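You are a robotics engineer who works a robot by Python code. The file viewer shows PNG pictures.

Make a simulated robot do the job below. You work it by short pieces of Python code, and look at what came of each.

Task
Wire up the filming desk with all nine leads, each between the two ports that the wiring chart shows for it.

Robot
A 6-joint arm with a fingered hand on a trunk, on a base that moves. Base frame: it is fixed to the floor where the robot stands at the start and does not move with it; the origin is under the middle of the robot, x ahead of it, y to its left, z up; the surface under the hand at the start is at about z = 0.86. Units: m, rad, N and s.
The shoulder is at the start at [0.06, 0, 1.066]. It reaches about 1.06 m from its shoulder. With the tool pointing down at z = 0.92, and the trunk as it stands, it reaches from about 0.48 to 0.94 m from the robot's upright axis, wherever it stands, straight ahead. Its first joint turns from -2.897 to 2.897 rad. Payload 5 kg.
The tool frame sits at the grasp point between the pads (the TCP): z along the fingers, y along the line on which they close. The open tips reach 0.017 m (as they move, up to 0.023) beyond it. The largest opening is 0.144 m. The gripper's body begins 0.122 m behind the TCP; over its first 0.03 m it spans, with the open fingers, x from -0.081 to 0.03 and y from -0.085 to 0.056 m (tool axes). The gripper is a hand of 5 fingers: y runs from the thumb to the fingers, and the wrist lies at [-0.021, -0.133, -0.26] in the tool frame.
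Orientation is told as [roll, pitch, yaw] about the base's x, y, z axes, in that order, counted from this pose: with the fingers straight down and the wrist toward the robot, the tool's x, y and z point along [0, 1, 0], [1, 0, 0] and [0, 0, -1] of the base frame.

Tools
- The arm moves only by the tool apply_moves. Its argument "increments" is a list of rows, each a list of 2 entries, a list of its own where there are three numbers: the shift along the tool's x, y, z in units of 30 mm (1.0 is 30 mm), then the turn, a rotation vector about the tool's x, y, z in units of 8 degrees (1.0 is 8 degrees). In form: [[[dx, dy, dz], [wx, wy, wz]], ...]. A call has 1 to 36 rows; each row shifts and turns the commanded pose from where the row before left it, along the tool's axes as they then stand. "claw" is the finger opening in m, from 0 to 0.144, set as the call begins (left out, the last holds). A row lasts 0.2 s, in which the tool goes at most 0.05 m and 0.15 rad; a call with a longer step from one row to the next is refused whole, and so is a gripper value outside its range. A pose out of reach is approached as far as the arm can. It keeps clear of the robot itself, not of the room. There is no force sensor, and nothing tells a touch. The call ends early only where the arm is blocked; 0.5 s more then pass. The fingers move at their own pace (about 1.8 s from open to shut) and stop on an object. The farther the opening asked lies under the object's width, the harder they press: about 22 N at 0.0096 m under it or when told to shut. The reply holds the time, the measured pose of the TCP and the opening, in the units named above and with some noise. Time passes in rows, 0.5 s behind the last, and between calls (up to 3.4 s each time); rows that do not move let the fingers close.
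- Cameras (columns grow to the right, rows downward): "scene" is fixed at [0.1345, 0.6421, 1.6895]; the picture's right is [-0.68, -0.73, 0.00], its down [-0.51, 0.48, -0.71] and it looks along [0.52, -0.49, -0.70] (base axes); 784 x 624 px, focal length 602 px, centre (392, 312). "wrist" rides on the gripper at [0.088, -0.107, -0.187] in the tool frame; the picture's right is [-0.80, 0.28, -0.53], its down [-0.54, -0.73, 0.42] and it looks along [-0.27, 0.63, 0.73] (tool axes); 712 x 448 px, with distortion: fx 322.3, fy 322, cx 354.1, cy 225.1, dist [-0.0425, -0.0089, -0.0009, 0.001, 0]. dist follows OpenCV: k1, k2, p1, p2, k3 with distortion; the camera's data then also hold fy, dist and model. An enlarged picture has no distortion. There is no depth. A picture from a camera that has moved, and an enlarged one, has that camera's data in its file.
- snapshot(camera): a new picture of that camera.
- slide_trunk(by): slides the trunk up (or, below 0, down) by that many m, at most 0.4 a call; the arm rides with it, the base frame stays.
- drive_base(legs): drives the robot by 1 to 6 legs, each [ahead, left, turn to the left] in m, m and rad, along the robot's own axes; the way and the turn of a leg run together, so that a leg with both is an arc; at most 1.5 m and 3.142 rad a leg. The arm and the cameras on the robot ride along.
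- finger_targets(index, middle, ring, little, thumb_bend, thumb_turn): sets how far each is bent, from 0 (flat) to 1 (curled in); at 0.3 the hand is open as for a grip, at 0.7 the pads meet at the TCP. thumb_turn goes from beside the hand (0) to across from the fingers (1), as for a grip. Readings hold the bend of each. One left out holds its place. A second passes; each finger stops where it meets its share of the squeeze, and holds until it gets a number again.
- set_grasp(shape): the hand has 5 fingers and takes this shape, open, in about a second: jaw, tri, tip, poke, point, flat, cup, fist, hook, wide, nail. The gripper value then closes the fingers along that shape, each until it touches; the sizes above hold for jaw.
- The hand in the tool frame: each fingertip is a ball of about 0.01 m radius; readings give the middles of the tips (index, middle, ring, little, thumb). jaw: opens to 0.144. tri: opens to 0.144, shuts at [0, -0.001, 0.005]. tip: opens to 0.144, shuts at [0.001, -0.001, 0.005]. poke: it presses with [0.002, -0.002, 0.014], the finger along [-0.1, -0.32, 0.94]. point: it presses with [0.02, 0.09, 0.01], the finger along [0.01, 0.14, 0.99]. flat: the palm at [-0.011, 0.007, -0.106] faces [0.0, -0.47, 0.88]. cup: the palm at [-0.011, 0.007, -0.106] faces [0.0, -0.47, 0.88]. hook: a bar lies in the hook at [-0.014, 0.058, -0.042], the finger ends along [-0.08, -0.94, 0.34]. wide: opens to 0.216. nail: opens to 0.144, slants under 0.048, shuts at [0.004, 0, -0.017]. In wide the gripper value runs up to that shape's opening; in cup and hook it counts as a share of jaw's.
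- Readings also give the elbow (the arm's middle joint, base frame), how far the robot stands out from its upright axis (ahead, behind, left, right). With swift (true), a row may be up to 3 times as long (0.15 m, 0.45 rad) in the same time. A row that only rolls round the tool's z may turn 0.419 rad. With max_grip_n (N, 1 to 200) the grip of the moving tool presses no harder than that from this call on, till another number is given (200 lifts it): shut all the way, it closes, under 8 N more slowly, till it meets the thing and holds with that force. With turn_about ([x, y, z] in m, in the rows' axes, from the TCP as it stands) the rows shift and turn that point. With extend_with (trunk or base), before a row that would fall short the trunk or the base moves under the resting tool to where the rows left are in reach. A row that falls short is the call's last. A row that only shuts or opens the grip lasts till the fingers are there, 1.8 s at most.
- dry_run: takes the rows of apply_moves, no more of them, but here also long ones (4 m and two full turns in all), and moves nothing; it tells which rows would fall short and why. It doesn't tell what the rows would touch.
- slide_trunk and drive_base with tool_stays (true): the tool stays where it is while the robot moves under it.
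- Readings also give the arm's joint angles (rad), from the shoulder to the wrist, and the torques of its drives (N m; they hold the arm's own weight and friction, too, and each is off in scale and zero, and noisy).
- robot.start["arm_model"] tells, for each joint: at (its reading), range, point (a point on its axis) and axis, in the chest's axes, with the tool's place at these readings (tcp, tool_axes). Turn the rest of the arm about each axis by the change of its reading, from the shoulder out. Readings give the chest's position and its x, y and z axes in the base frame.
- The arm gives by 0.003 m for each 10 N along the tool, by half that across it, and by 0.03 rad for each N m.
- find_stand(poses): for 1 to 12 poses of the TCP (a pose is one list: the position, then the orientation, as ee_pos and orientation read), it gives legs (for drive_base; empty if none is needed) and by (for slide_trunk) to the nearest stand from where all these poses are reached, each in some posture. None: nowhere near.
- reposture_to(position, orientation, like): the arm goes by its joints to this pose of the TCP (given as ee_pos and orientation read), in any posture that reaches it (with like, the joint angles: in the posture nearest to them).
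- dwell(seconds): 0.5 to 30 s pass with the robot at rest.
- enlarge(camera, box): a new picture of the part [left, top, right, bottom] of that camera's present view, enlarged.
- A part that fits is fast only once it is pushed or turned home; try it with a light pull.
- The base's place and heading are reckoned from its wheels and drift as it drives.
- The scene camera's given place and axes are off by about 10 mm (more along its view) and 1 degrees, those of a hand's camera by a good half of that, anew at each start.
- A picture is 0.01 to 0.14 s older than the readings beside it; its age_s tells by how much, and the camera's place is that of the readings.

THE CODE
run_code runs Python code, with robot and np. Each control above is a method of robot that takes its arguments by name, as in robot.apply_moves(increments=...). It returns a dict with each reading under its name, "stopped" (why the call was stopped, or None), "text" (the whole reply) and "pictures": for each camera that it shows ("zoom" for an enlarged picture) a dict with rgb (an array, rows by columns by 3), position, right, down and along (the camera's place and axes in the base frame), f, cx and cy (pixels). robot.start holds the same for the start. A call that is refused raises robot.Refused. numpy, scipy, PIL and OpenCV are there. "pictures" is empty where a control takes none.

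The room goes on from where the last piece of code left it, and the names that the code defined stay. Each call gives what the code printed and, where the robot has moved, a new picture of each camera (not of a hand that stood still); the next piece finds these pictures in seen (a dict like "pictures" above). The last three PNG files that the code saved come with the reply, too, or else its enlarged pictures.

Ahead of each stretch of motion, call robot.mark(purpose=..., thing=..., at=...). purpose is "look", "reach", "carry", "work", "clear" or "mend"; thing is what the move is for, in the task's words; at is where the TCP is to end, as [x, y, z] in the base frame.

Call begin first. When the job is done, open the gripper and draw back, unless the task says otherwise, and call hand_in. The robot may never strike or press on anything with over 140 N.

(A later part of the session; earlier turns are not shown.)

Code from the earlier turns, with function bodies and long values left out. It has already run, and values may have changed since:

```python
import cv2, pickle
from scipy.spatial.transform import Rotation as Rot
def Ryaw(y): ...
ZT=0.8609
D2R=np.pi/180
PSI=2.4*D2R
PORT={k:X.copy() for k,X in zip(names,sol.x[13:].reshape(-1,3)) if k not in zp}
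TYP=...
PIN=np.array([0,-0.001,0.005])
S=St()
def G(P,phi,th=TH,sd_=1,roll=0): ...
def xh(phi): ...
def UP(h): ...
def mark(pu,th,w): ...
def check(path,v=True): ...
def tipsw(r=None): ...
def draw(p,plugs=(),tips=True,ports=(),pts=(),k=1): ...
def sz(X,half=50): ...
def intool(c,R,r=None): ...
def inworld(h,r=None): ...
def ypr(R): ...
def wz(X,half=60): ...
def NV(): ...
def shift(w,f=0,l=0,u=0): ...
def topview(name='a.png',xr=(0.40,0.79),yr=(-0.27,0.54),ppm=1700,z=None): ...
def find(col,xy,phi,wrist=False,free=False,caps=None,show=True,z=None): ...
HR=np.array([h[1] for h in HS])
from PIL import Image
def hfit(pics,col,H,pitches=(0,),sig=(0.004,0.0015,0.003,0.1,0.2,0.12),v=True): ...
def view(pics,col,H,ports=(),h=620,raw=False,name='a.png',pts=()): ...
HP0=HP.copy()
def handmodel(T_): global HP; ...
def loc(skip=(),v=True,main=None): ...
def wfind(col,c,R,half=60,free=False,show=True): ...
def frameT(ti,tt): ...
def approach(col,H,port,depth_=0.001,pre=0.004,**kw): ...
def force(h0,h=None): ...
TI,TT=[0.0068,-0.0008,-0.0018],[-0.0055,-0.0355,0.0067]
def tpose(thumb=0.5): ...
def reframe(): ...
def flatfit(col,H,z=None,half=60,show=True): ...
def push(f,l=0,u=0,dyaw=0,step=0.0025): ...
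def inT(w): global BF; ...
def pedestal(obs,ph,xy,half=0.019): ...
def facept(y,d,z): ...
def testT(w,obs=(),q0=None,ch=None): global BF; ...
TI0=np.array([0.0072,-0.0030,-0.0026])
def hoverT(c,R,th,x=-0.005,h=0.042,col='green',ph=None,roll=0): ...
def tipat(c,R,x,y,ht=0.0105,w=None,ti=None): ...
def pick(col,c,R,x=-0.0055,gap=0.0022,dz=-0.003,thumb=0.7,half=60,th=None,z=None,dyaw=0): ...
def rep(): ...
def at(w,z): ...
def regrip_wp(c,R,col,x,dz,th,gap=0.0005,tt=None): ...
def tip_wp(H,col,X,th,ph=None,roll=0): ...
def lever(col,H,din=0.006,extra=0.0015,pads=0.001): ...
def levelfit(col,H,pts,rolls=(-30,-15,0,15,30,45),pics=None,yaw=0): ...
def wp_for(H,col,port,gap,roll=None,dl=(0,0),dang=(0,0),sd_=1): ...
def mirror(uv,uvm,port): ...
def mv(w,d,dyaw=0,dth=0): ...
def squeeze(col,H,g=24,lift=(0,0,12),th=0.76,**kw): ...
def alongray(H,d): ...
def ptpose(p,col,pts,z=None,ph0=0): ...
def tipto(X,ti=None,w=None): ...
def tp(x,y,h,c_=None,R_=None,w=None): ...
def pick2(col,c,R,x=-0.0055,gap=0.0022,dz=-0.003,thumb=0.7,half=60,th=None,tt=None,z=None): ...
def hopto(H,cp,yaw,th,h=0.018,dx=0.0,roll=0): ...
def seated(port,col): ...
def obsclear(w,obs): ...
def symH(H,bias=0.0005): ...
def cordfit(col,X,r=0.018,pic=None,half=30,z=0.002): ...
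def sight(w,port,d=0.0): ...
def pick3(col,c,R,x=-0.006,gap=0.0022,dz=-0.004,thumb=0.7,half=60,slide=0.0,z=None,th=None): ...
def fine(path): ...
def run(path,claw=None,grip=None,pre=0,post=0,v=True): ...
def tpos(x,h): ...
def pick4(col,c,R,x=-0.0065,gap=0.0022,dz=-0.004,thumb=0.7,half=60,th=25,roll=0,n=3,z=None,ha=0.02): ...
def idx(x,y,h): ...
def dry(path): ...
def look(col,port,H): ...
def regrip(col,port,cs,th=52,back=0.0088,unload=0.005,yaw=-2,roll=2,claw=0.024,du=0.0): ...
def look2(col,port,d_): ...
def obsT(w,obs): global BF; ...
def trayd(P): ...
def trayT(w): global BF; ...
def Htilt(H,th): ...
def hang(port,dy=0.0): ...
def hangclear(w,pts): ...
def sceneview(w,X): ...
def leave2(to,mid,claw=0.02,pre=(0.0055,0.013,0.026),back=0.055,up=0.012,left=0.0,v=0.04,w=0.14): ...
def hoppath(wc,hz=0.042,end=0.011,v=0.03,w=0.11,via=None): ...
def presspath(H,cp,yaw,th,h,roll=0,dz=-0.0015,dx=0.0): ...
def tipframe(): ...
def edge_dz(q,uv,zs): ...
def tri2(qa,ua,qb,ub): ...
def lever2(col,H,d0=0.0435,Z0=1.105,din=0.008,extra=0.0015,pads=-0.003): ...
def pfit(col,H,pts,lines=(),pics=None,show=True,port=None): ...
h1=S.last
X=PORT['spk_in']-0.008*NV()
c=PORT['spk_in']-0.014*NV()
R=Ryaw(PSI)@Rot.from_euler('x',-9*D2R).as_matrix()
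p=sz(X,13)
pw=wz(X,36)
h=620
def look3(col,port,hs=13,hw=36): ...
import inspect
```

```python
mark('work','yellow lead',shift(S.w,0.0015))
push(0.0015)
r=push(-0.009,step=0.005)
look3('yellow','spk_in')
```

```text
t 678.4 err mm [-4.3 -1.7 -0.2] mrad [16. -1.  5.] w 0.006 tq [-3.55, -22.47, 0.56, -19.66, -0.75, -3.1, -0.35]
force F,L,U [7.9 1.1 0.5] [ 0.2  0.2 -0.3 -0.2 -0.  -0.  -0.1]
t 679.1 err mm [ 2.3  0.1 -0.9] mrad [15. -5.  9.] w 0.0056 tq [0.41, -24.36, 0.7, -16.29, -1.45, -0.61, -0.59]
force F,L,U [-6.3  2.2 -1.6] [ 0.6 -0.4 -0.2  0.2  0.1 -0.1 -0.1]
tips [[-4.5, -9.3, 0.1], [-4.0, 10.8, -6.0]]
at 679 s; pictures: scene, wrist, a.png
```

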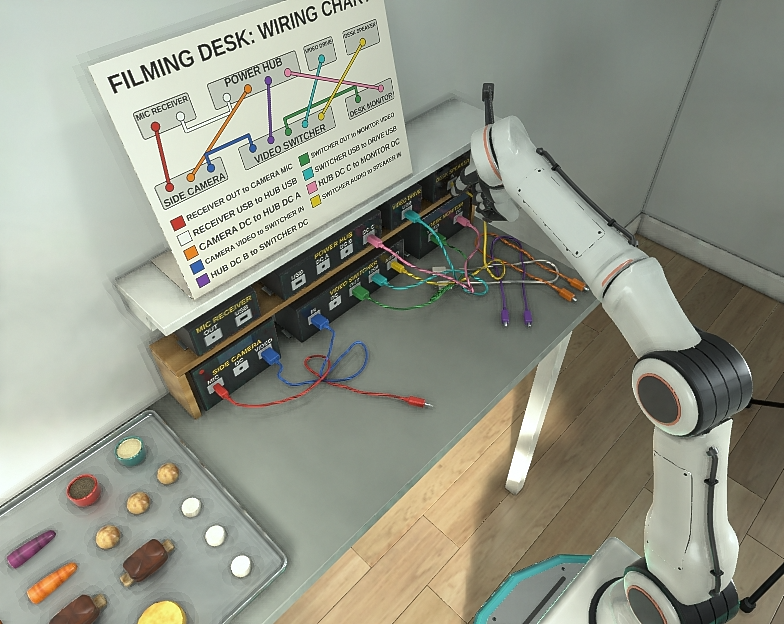

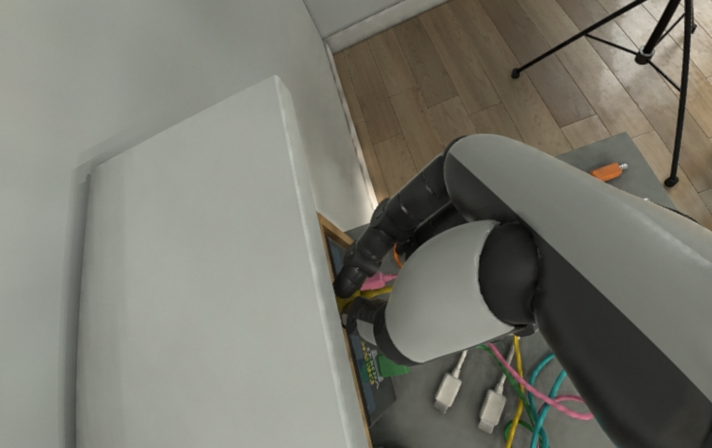

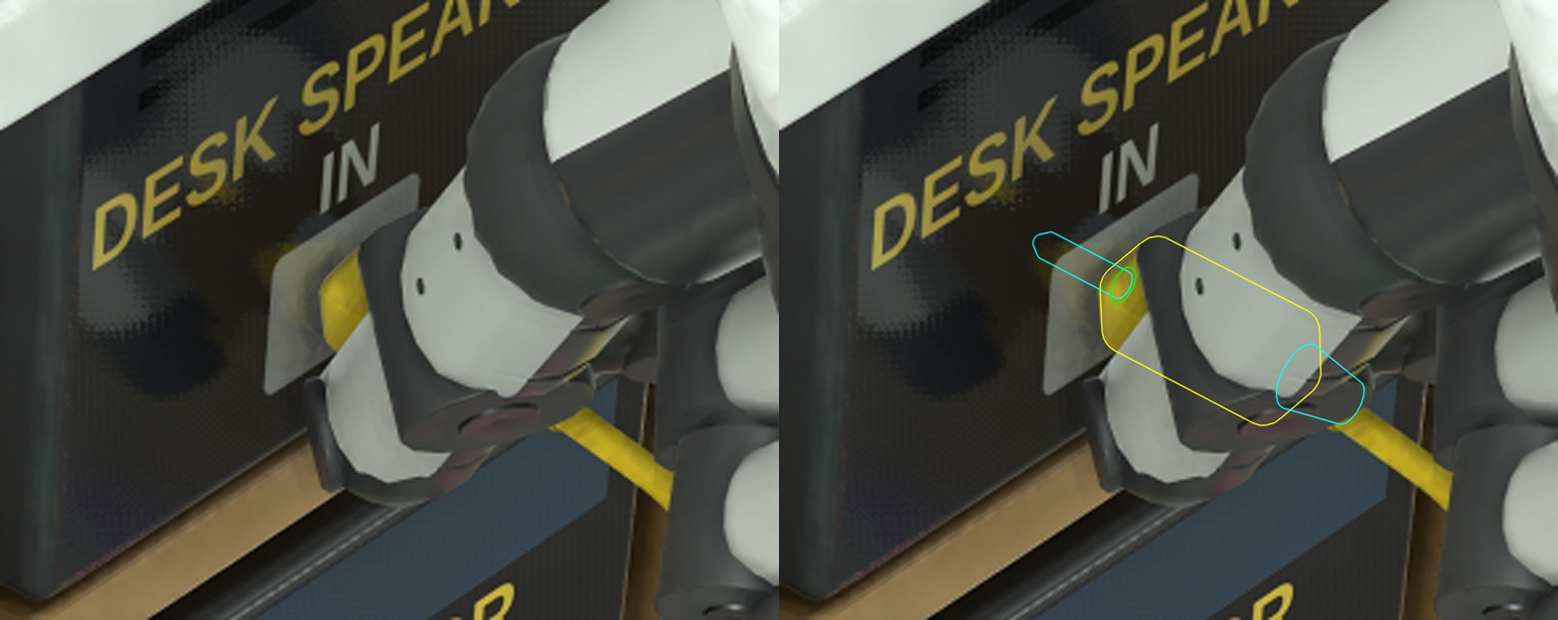

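```python
topview('a.png',xr=(0.42,0.79),yr=(-0.27,0.30),ppm=2300)
cP0,RP0=find('purple',(0.539,-0.036),132,show=False);im0=S.ims
cP1,RP1=find('purple',(0.506,-0.063),131,show=False);im1=S.ims
cR1,RR1=find('red',(0.5127,0.2241),203,show=False);im2=S.ims
Image.fromarray(np.hstack(im0+im1+im2)).save('b.png')
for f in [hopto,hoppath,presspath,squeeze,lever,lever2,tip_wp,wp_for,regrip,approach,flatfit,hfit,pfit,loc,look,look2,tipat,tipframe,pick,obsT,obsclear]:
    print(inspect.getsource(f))
```

```text
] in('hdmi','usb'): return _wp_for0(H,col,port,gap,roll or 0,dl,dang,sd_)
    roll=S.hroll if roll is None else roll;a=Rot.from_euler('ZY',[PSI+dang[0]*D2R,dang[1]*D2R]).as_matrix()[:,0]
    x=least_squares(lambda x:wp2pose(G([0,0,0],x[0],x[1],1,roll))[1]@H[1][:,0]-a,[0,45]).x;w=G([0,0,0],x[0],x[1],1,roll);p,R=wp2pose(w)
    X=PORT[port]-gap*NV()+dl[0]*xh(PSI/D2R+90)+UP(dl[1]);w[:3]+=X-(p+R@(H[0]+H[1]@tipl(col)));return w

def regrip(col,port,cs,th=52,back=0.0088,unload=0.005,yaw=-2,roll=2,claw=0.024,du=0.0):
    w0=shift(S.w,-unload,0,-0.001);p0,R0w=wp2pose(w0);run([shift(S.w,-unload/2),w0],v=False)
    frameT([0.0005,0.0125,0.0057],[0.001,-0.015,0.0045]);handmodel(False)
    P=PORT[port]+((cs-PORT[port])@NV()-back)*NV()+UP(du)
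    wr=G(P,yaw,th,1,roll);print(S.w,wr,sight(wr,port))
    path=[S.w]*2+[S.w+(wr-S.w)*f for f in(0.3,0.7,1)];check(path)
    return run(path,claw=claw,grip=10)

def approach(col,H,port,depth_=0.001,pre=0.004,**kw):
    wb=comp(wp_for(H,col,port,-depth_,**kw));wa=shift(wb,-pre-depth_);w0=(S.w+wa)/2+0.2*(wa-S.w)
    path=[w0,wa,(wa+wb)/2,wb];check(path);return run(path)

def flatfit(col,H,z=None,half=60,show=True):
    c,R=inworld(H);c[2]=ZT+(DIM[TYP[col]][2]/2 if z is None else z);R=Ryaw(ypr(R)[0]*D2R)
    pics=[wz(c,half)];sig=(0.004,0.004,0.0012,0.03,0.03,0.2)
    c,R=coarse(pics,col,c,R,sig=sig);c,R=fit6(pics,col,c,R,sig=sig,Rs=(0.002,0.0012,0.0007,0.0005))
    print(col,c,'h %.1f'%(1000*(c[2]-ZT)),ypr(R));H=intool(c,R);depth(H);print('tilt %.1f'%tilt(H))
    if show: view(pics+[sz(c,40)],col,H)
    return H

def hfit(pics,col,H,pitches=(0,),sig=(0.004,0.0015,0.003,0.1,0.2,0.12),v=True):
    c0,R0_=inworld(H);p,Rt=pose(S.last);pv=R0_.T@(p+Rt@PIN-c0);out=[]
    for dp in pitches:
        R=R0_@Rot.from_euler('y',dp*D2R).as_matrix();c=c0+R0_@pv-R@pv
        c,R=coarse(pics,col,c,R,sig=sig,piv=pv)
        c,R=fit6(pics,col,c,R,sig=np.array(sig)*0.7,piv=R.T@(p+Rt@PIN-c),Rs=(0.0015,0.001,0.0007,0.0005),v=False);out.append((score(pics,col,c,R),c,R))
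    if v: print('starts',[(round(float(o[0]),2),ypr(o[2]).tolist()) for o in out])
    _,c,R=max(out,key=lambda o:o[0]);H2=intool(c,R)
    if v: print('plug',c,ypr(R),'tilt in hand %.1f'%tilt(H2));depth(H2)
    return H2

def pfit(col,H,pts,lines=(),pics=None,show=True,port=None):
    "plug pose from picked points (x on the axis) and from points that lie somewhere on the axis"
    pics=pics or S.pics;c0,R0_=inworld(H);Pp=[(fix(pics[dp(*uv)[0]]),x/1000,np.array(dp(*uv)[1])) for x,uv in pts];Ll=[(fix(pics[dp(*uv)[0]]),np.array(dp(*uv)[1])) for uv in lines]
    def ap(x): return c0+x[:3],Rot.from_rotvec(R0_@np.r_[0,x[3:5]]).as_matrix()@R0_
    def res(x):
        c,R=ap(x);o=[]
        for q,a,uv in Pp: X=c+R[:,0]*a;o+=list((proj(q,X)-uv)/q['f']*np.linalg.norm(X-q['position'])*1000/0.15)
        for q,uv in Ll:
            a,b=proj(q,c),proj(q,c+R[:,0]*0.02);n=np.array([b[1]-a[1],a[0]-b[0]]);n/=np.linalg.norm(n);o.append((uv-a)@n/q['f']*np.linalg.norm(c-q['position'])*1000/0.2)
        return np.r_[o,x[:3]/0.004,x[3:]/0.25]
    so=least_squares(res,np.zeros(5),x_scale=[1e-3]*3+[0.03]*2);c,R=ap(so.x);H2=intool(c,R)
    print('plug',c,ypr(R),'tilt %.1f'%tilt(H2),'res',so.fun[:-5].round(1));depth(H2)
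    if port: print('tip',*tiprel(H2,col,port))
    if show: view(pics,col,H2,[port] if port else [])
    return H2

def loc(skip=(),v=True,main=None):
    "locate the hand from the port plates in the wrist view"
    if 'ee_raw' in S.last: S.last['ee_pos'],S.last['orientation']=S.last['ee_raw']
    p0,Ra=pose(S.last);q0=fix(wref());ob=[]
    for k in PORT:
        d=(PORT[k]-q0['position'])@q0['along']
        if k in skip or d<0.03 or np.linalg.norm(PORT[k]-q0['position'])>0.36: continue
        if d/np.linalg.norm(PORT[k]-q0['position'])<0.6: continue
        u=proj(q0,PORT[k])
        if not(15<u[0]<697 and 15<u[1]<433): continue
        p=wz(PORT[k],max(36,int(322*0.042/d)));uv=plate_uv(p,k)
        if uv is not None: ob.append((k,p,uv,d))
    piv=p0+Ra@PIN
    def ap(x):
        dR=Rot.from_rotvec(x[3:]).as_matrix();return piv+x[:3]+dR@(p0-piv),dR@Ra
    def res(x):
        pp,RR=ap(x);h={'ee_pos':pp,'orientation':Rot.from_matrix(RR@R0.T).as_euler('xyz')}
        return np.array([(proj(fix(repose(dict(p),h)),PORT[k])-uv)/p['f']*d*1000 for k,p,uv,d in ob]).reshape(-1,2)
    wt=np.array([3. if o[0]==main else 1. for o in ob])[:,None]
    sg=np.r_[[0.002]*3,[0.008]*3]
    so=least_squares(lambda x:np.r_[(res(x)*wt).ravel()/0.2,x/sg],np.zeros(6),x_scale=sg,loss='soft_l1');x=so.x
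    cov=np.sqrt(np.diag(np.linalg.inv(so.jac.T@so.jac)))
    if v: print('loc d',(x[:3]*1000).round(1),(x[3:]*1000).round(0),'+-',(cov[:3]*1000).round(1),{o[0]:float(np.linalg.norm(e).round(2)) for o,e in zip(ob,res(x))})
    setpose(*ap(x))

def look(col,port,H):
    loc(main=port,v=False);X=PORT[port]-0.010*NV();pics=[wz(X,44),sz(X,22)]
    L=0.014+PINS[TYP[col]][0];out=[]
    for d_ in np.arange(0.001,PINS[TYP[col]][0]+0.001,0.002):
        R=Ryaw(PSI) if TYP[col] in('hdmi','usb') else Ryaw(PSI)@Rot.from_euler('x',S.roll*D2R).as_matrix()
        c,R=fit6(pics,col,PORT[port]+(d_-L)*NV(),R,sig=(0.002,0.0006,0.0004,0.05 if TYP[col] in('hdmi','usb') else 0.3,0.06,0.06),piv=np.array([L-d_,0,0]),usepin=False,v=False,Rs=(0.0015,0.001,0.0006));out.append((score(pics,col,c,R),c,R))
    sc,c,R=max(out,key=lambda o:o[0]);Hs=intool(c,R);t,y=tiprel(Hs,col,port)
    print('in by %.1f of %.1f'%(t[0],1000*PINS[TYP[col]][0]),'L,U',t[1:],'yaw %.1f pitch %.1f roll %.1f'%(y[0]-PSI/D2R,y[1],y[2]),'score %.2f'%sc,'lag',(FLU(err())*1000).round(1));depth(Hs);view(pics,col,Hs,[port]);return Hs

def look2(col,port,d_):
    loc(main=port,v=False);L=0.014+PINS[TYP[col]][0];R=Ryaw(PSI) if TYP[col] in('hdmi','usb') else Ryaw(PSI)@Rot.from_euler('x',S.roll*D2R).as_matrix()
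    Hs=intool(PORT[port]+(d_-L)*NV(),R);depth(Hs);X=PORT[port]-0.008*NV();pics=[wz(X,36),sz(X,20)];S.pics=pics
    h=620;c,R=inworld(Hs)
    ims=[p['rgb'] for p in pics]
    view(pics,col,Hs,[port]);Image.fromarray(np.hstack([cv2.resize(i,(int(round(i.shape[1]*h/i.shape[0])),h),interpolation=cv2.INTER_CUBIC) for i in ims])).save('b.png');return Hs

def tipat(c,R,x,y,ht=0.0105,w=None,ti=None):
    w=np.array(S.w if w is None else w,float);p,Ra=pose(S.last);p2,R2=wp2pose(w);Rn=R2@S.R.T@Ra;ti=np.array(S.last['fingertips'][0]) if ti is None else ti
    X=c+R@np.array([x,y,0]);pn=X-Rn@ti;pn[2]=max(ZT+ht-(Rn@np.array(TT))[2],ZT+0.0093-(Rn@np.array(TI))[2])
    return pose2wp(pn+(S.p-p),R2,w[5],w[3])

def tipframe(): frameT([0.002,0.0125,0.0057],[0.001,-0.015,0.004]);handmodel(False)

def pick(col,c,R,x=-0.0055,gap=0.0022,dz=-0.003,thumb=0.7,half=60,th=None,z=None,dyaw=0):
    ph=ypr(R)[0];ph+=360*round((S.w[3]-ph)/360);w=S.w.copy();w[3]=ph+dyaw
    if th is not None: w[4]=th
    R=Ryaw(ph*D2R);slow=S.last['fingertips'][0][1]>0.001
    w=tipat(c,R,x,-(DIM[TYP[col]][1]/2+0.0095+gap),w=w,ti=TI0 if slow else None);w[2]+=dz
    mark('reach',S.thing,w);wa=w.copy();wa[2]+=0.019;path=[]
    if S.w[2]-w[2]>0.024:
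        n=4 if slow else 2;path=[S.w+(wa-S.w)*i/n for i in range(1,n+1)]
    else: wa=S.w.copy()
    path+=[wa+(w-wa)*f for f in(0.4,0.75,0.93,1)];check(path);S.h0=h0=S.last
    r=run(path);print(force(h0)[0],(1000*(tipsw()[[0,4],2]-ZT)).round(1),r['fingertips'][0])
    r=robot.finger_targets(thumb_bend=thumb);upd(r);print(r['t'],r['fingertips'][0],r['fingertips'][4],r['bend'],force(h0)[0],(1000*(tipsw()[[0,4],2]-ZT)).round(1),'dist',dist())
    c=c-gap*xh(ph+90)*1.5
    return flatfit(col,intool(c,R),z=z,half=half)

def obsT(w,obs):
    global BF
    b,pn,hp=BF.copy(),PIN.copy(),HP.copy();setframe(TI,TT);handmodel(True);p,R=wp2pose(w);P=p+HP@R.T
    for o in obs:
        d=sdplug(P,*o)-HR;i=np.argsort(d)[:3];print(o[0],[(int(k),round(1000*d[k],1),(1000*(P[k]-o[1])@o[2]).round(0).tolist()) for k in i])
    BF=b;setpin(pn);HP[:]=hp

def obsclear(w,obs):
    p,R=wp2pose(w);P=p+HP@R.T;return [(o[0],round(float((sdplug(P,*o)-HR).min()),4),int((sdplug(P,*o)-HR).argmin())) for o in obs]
at 679 s; pictures: a.png, b.png
```

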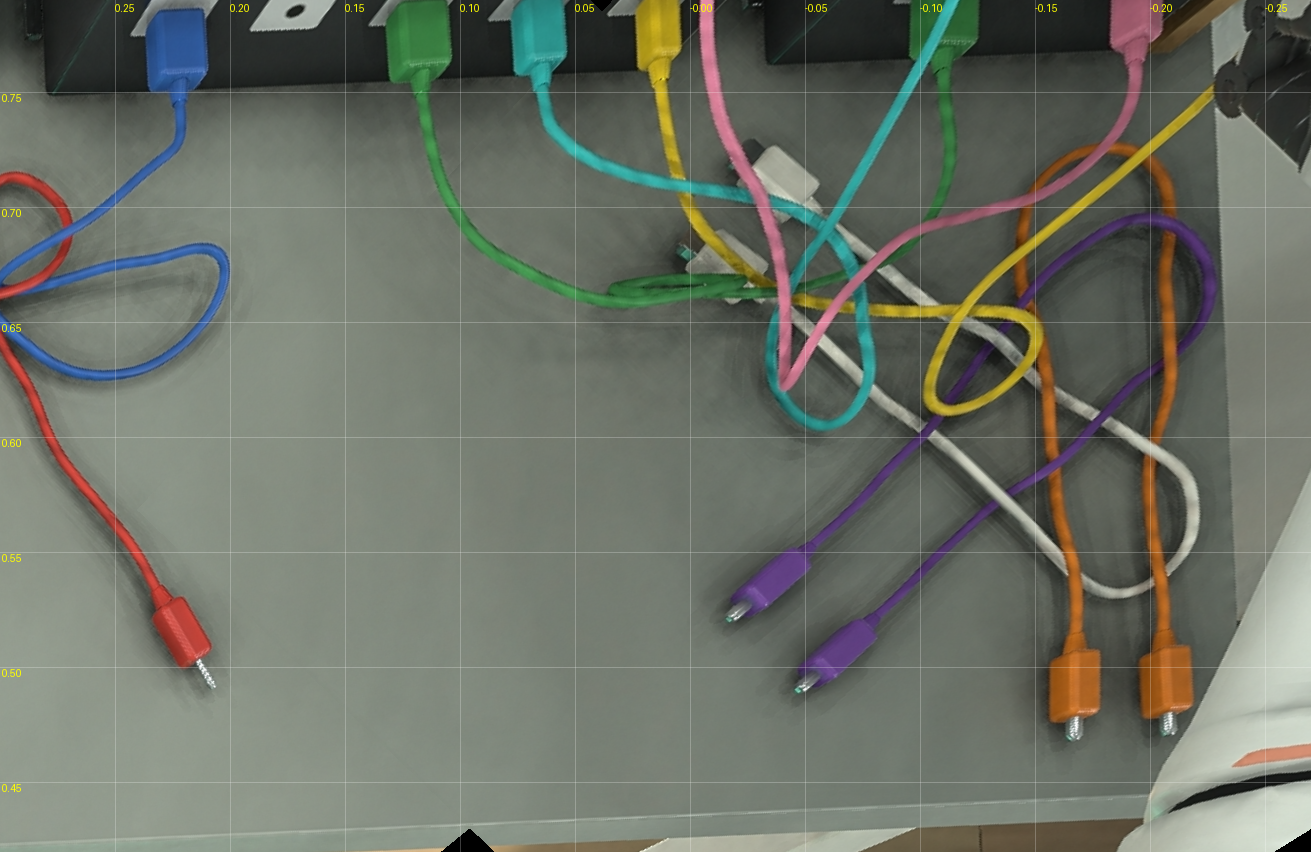

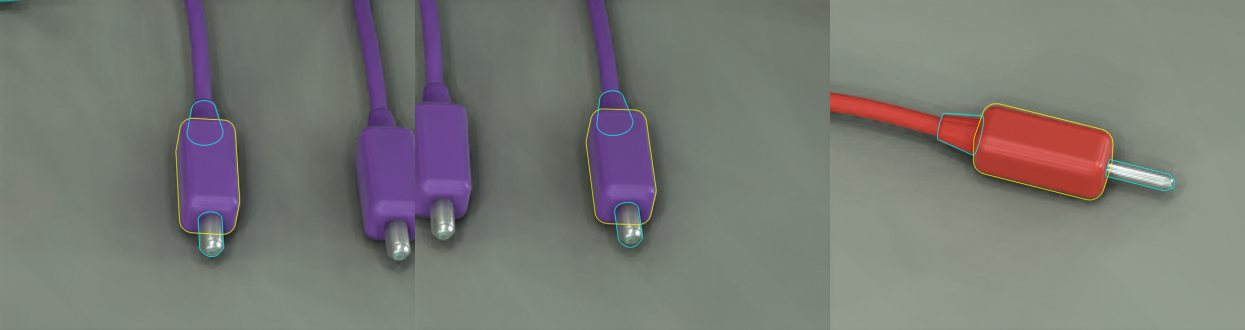

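```python
print(cP0,ypr(RP0),cP1,ypr(RP1),cR1,ypr(RR1))
print(TI,TT,TI0,PIN,HP0.round(3),HR.round(3))
```

```text
[ 0.5362 -0.0341  0.8678] [131.6   0.    0.1] [ 0.5055 -0.0632  0.8678] [133.3  -0.1   0.1] [0.5147 0.2213 0.8675] [-150.6   -0.     0.1]
[0.0068, -0.0008, -0.0018] [-0.0055, -0.0355, 0.0067] [ 0.0072 -0.003  -0.0026] [ 0.001  -0.0046  0.0023] [[ 0.     0.02   0.005]
 [ 0.    -0.022  0.004]
 [ 0.002  0.028 -0.013]
 [ 0.005  0.039 -0.047]
 [ 0.01   0.038 -0.1  ]
 [ 0.    -0.04  -0.03 ]
 [ 0.002 -0.05  -0.07 ]
 [ 0.005 -0.045 -0.11 ]
 [ 0.    -0.05  -0.16 ]
 [-0.015  0.045 -0.043]
 [-0.014  0.003 -0.045]
 [-0.037  0.043 -0.053]
 [-0.036  0.002 -0.053]
 [-0.058  0.03  -0.065]
 [-0.055 -0.003 -0.063]
 [-0.064  0.03  -0.095]
 [-0.03   0.042 -0.09 ]
 [-0.06  -0.03  -0.15 ]
 [ 0.091 -0.118 -0.206]
 [-0.021 -0.085 -0.197]] [0.01  0.01  0.008 0.015 0.017 0.018 0.02  0.028 0.033 0.014 0.014 0.014 0.014 0.014 0.014 0.018 0.017 0.025 0.018 0.04 ]
at 679 s; pictures: none, as the robot has not moved
```

```python
p=sz(np.array([0.62,-0.16,ZT]),75)
Image.fromarray(cv2.resize(p['rgb'],None,fx=1100/p['rgb'].shape[1],fy=1100/p['rgb'].shape[1],interpolation=cv2.INTER_CUBIC)).save('a.png')
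```

```text
at 679 s; pictures: a.png
```

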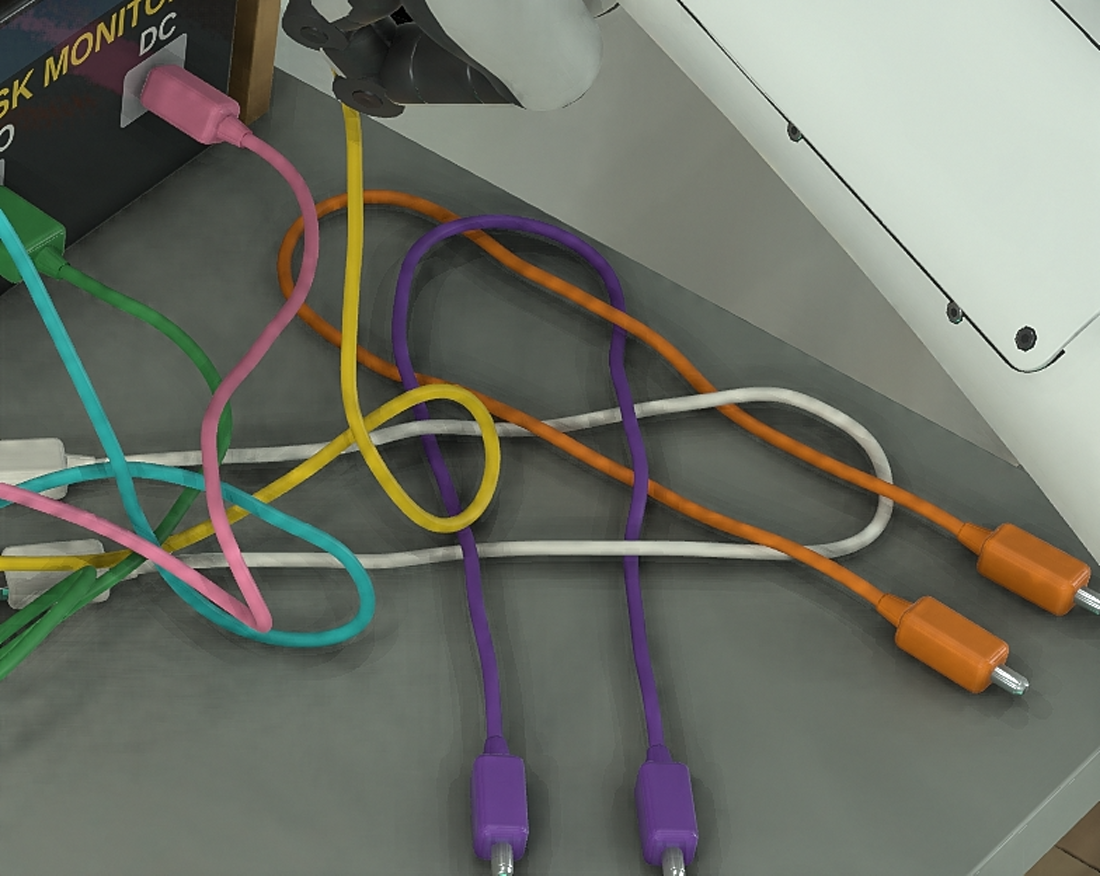

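```python
to=inT(hoverT(cP0,RP0,24,col='purple',h=0.044,x=-0.008,roll=3));print(to)
wP=hoverT(cP0,RP0,24,col='purple',h=0.0105,x=-0.009,roll=4)
q=testT(wP,obs=[('purple',cP1,RP1)]);obsT(wP,[('purple',cP1,RP1)])
w_save=S.w.copy();S.w=shift(S.w,0.0055)
mid=[G([0.625,-0.10,1.01],45,42,1,-3),G([0.555,-0.055,0.955],105,28,1,2)]
path=leave2(to,mid,back=0.06,up=0.014);S.w=w_save
path=[shift(S.w,0.003),shift(S.w,0.0055)]+path
check(path[4:]);print(len(fine(path)));dry(path)
print(np.array(path).round(3))
```

```text
[  0.5539  -0.0327   0.9004 151.7183  28.2474   1.      -4.142 ]
[132.  24.   1.   4.] clear [0.093 0.074 0.119 0.005] [15 52 62  2] q [ 0.5   0.42  1.15 -0.3   2.   -1.47] e 0.000 obs [0.008]
purple [(1, np.float64(8.0), [-7.0, -25.0, 6.0]), (5, np.float64(14.6), [-12.0, -16.0, 37.0]), (0, np.float64(46.2), [-9.0, -63.0, 3.0])]
rows 24 clear rack/shelf/chart/table [0.027 0.024 0.065 0.039] [(0, 1), (0, 6), (0, 6), (23, 2)] lim 0.75 q6 1.25 dq 0.23 err 0.0000 [ 0.5   0.43  1.06 -0.35  2.12 -1.51]
28
dry: every row is in reach
[[  0.749  -0.124   1.006  -3.643  52.26    1.    -12.896]
 [  0.752  -0.123   1.006  -3.643  52.26    1.    -12.896]
 [  0.746  -0.123   1.007  -3.643  52.26    1.    -12.896]
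 [  0.739  -0.123   1.007  -3.643  52.26    1.    -12.896]
 [  0.726  -0.124   1.007  -3.643  52.26    1.    -12.896]
 [  0.708  -0.125   1.015  -3.643  52.26    1.    -12.896]
 [  0.672  -0.124   1.02   -0.559  51.624   1.    -12.153]
 [  0.659  -0.121   1.018   7.185  50.019   1.    -10.342]
 [  0.651  -0.117   1.017  14.907  48.411   1.     -8.608]
 [  0.644  -0.113   1.016  22.6    46.798   1.     -6.96 ]
 [  0.639  -0.108   1.014  30.268  45.178   1.     -5.422]
 [  0.632  -0.104   1.012  37.923  43.542   1.     -4.039]
 [  0.624  -0.1     1.01   45.573  41.872   1.     -2.931]
 [  0.614  -0.094   1.006  53.171  39.938   1.     -2.013]
 [  0.602  -0.089   1.001  60.675  37.726   1.     -1.123]
 [  0.591  -0.083   0.995  68.121  35.41    1.     -0.289]
 [  0.58   -0.077   0.987  75.56   33.149   1.      0.461]
 [  0.57   -0.071   0.979  83.047  31.099   1.      1.1  ]
 [  0.562  -0.065   0.971  90.625  29.43    1.      1.595]
 [  0.557  -0.059   0.962  98.321  28.331   1.      1.909]
 [  0.555  -0.054   0.954 106.113  28.      1.      1.995]
 [  0.555  -0.05    0.946 113.922  28.002   1.      1.717]
 [  0.554  -0.046   0.937 121.709  28.012   1.      1.052]
 [  0.554  -0.042   0.928 129.461  28.036   1.      0.06 ]
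 [  0.554  -0.039   0.919 137.173  28.081   1.     -1.201]
 [  0.554  -0.035   0.909 144.845  28.154   1.     -2.675]
 [  0.554  -0.033   0.903 149.812  28.219   1.     -3.723]
 [  0.554  -0.033   0.9   151.718  28.247   1.     -4.142]]
at 679 s; pictures: scene, wrist
```

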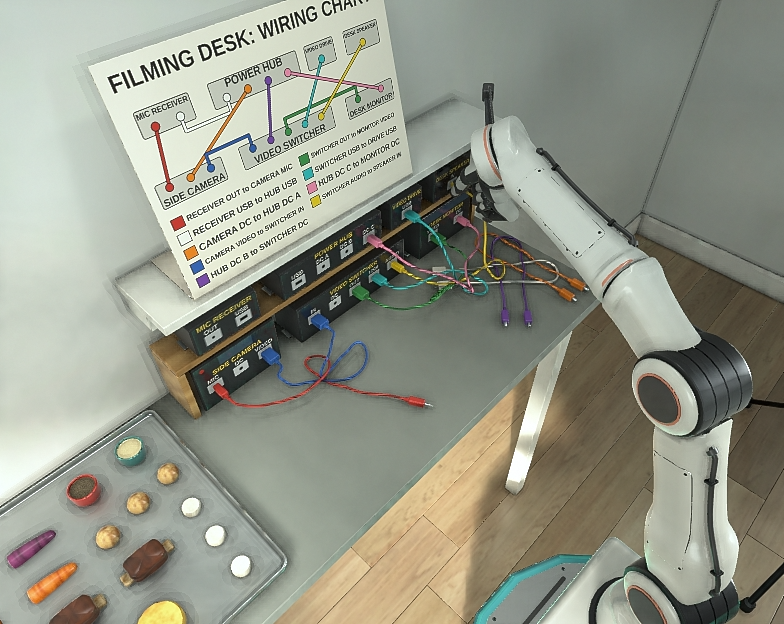

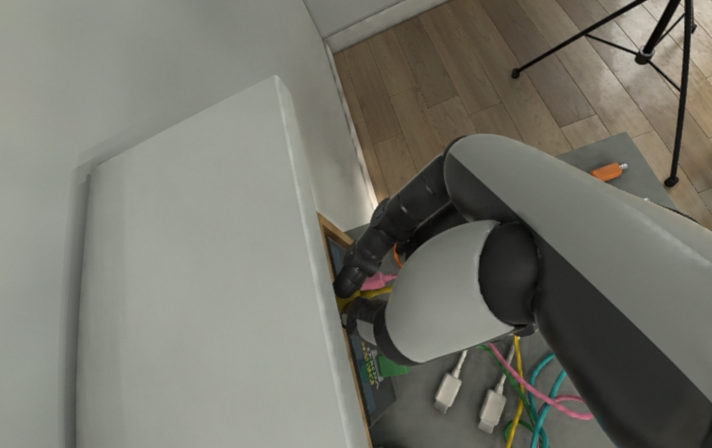

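```python
push(0.0062)
path=leave2(to,mid,back=0.06,up=0.014);check(path[2:])
mark('clear','yellow lead',path[4]);run(path[:5],claw=0.02,grip=10)
S.thing='purple lead';mark('reach',S.thing,to);run(path[5:])
frameT(TI,TT);handmodel(True);tpose(0.55)
c,R=wfind('purple',cP0,RP0)
p=sz(PORT['spk_in'],22);Image.fromarray(p['rgb']).save('b.png')
```

```text
t 679.9 err mm [-2.7 -1.7 -0.1] mrad [14. -1.  6.] w 0.0058 tq [-1.92, -22.03, 0.96, -18.32, -0.79, -2.36, -0.49]
force F,L,U [ 4.6  1.1 -1.2] [ 0.8  0.1  0.1 -0.3  0.1 -0.  -0.2]
rows 24 clear rack/shelf/chart/table [0.026 0.024 0.065 0.039] [(0, 1), (0, 6), (0, 6), (23, 2)] lim 0.74 q6 1.25 dq 0.23 err 0.0000 [ 0.5   0.44  1.04 -0.35  2.12 -1.51]
t 681.5 err mm [-2.  -2.1  1.1] mrad [16. -6.  6.] w 0.0182 tq [-0.64, -19.63, 0.89, -18.75, -1.39, -1.75, -0.25]
t 686.2 err mm [ 0.4 -0.5 -1.3] mrad [11. -8. 12.] w 0.0203 tq [-0.51, -26.28, 0.82, -16.62, 1.66, 0.88, -0.15]
t 687.4 [0.0066, -0.0003, -0.0007] [-0.0023, -0.0393, 0.0034]
fit d [ 0.1  0.  -0.3] [0.1 0.1 0.3] +- [0.2 0.1 1.3] [1.1 1.1 0.5] n [113, 61] rms 0.1
purple [ 0.5365 -0.0333  0.8678] h 6.6 [132.1   0.2   0.2]
tips in plug frame [[-9.1, -19.6, 34.1], [-7.0, 19.8, 41.9]]
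at 687 s; pictures: scene, wrist, a.png, b.png
```

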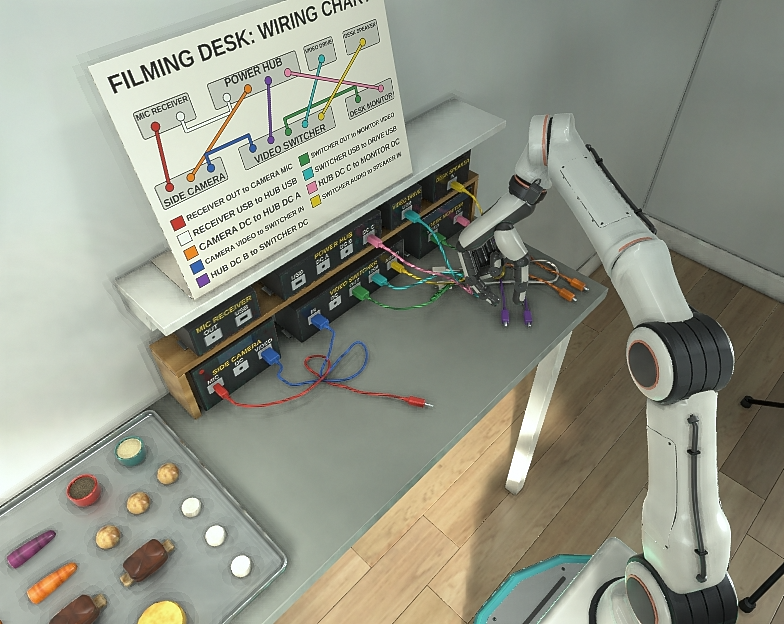

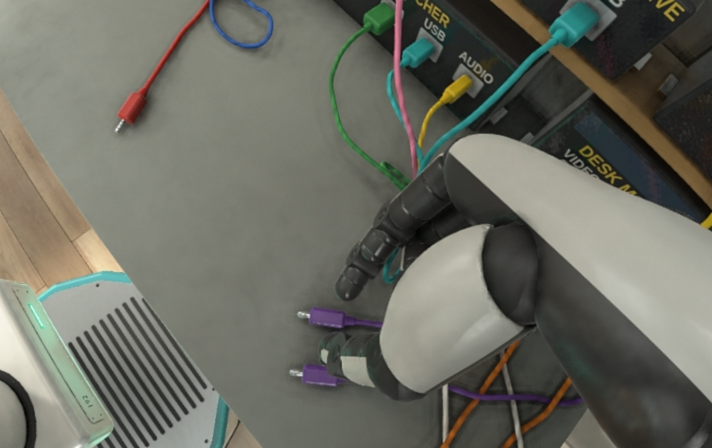

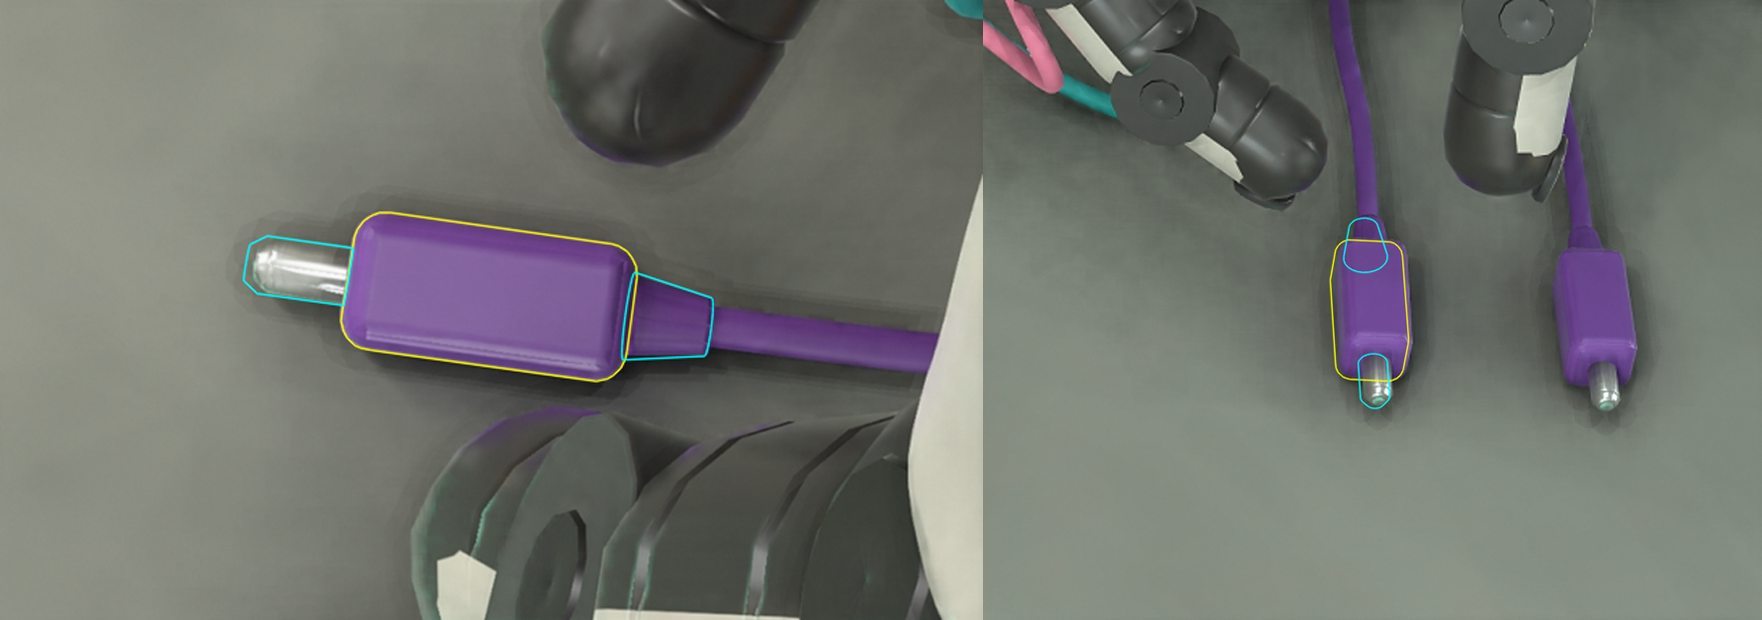

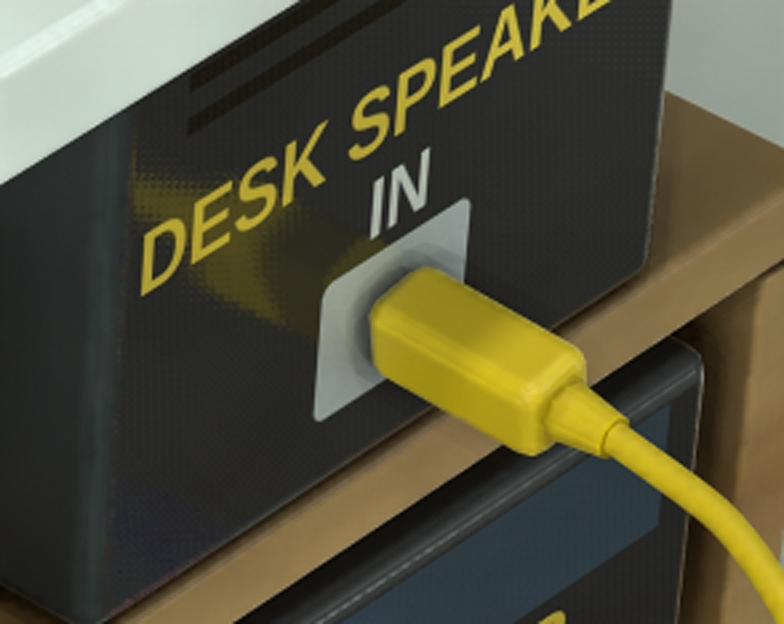

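```python
cq,Rq=wfind('purple',cP1,RP1,show=False);cP1,RP1=cq.copy(),Rq;cP1[2]=ZT+0.0066
c[2]=ZT+0.0066
H=pick4('purple',c,R,x=-0.009,dz=-0.0045,th=24,roll=4.5)
```

```text
fit d [-0.   0.  -0.3] [ 0.1  0.1 -0.9] +- [0.2 0.2 1.3] [1.  1.1 0.5] n [98, 64] rms 0.08
purple [ 0.5061 -0.0631  0.8672] h 6.0 [133.8  -0.    0.5]
tips in plug frame [[-9.2, -61.7, 35.1], [-5.8, -22.4, 42.7]]
rows 7 clear rack/shelf/chart/table [0.094 0.072 0.117 0.002] [(2, 15), (6, 67), (6, 63), (6, 2)] lim 0.76 q6 2.00 dq 0.03 err 0.0000 [ 0.49  0.43  1.15 -0.31  2.   -1.48]
t 689.3 err mm [1.3 0.  1. ] mrad [13. -7.  6.] w 0.0218 tq [-0.1, -24.97, 0.57, -15.96, 1.19, 0.8, -0.28]
[-0.8 -0.4 -1.4] [10.5 14.8] [0.0079, -0.005, -0.0035]
690.7 [0.008, -0.0015, -0.0033] [-0.0026, -0.0286, 0.0064] [0.74, 1.0, 1.0, 1.0, 0.69, 1.0] F [ 1.9  1.2 -6.5] h [10.6  9.6] dist 30.7 0.0158
fit d [ 0.  -0.1 -0.1] [0.1 0.2 1.5] +- [0.2 0.2 1.1] [1.7 1.7 0.8] n [69, 65] rms 0.11
purple [ 0.538  -0.0311  0.8678] h 6.6 [138.4   0.4   0.1]
tips in plug frame (mm) [[-9.1, -14.9, 3.9], [-5.6, 15.6, 2.9]]
tilt 25.0
at 691 s; pictures: scene, wrist, a.png
```

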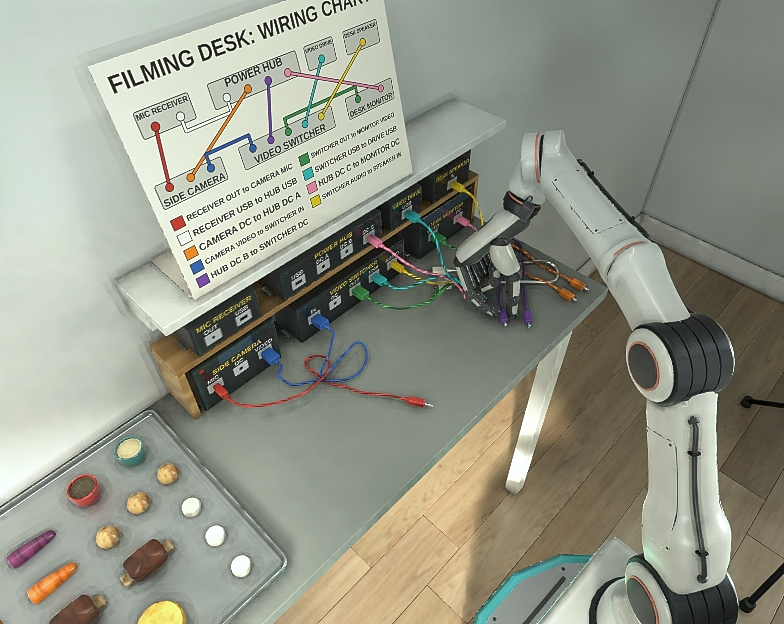

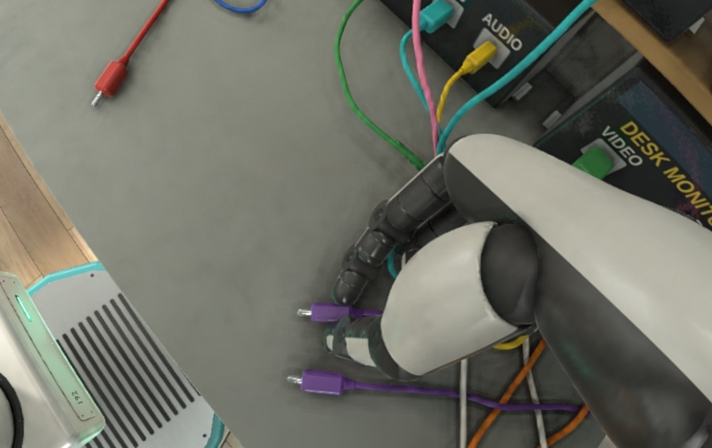

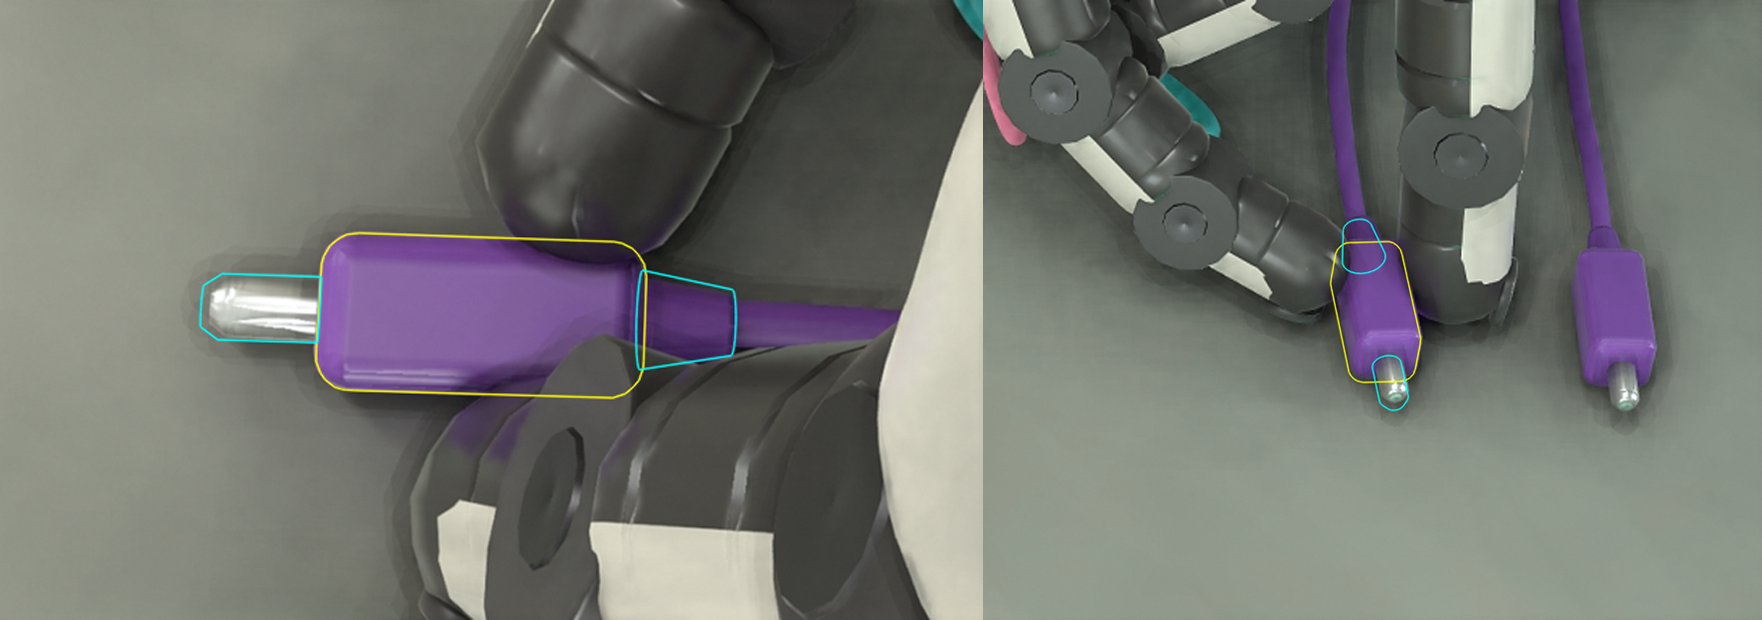

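```python
reframe();wc=hopto(H,cP1,134,37,h=0.018,roll=-2);path=hoppath(wc);check(path);print(wc)
if dry(path):
    mark('work',S.thing,wc);run(path);rep()
    c,R=inworld(H);pics=[wz(c,60),sz(c,32)]
    H=hfit(pics,'purple',H,pitches=(0,8));view(pics,'purple',H)
```

```text
rows 8 clear rack/shelf/chart/table [0.094 0.073 0.117 0.006] [(0, 15), (0, 67), (0, 63), (0, 9)] lim 0.48 q6 2.02 dq 0.12 err 0.0000 [ 0.61  0.53  1.02 -0.45  2.38 -1.66]
[  0.5061  -0.0631   0.8792 127.134   37.       1.      -2.    ]
dry: every row is in reach
t 693.1 err mm [ 1.3  0.3 -2. ] mrad [16. -2.  9.] w 0.015 tq [-0.64, -27.21, 0.77, -16.13, 1.6, 1.6, -0.37]
693.1 [0.0075, -0.0007, -0.0004] [-0.0068, -0.0268, 0.006] [0.73, 1.0, 1.0, 1.0, 0.7, 1.0] F [-2.3  1.5  1.5] h [24.9 23.7] dist 30.4 0.015
starts [(0.49, [136.3, 31.0, -19.9]), (0.49, [138.4, 37.2, -18.2])]
plug [ 0.5005 -0.0569  0.877 ] [136.3  31.  -19.9] tilt in hand 68.6
tips in plug frame (mm) [[-13.5, -15.3, -2.9], [-13.3, 13.7, 6.3]]
at 693 s; pictures: scene, wrist, a.png
```

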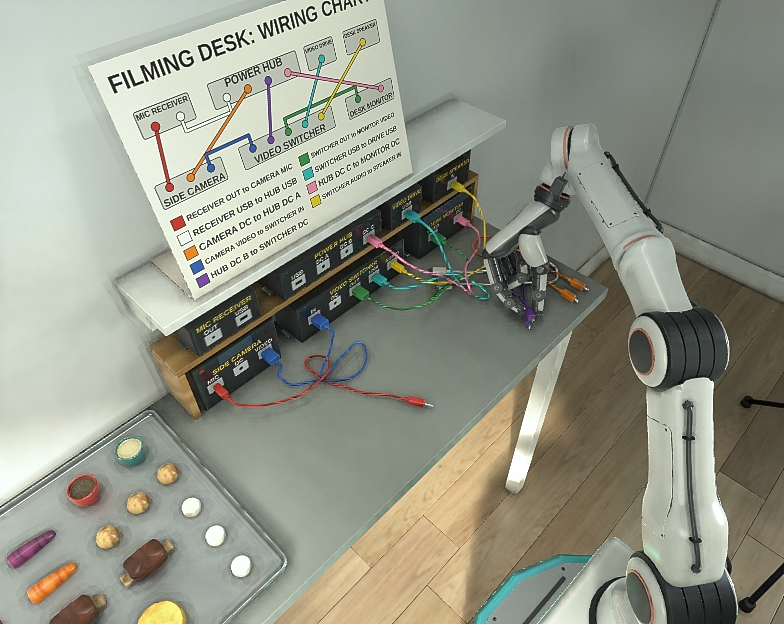

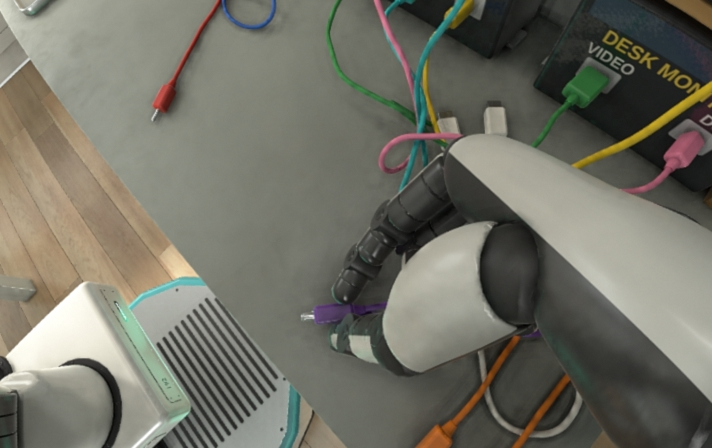

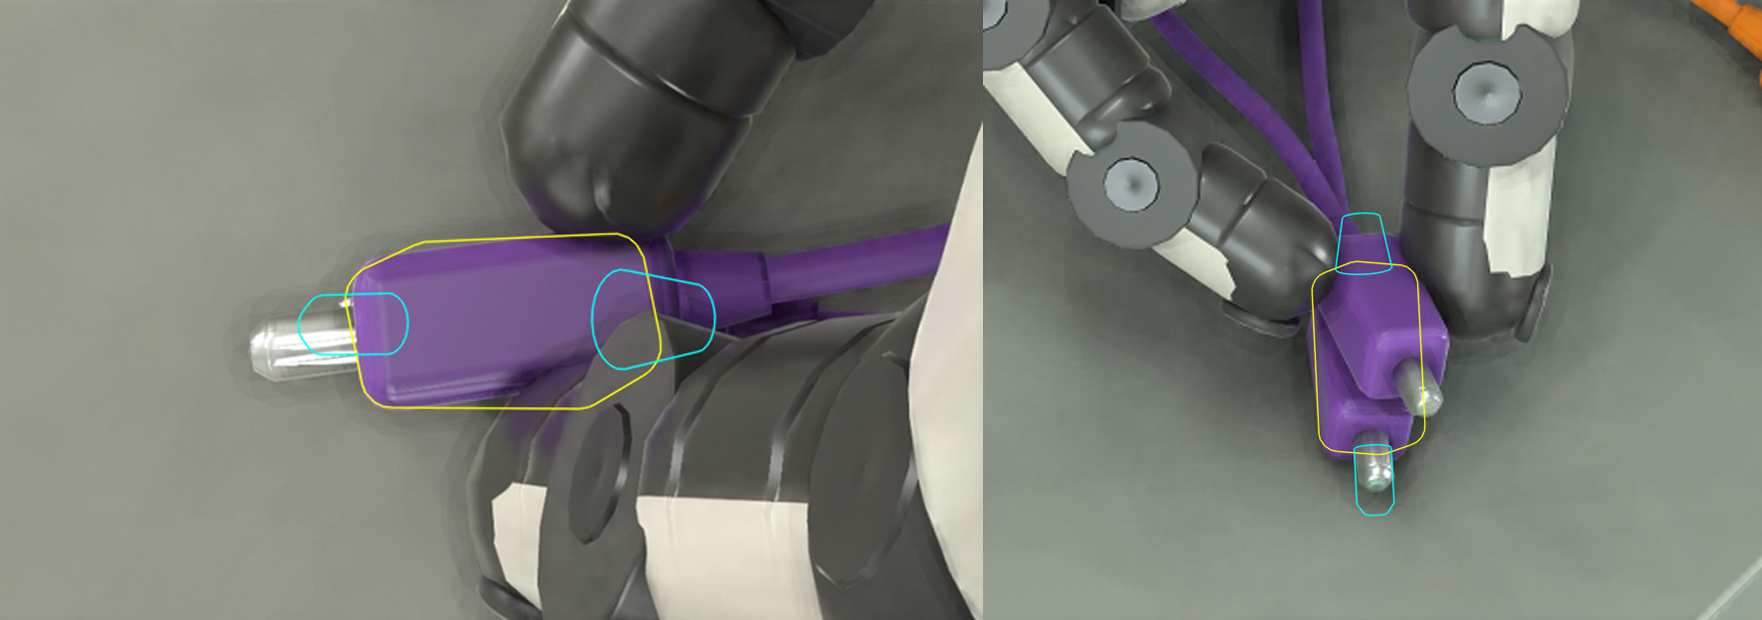

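```python
S.pics=pics
F=S.last['fingertips']
H=intool(tipsw()[[0,4]].mean(0)+0.0075*xh(139)-UP(0.002),Ryaw(139*D2R)@Rot.from_euler('y',-8*D2R).as_matrix())
H=pfit('purple',H,[(23.5,(253,351)),(-22,(768,279)),(23.5,(1426,402))])
print(inworld(H)[0]-[0,0,ZT],tipsw()[[0,4]].mean(0),cP1)
```

```text
plug [ 0.5029 -0.0588  0.8845] [145.  -10.3  -1. ] tilt 26.1 res [-0.9  3.3 -0.   0.  -3.5 -0.5]
tips in plug frame (mm) [[-9.0, -13.9, 3.1], [-5.1, 16.2, 1.7]]
[ 0.5029 -0.0588  0.0232] [ 0.5082 -0.064   0.8855] [ 0.5061 -0.0631  0.8678]
at 693 s; pictures: a.png
```

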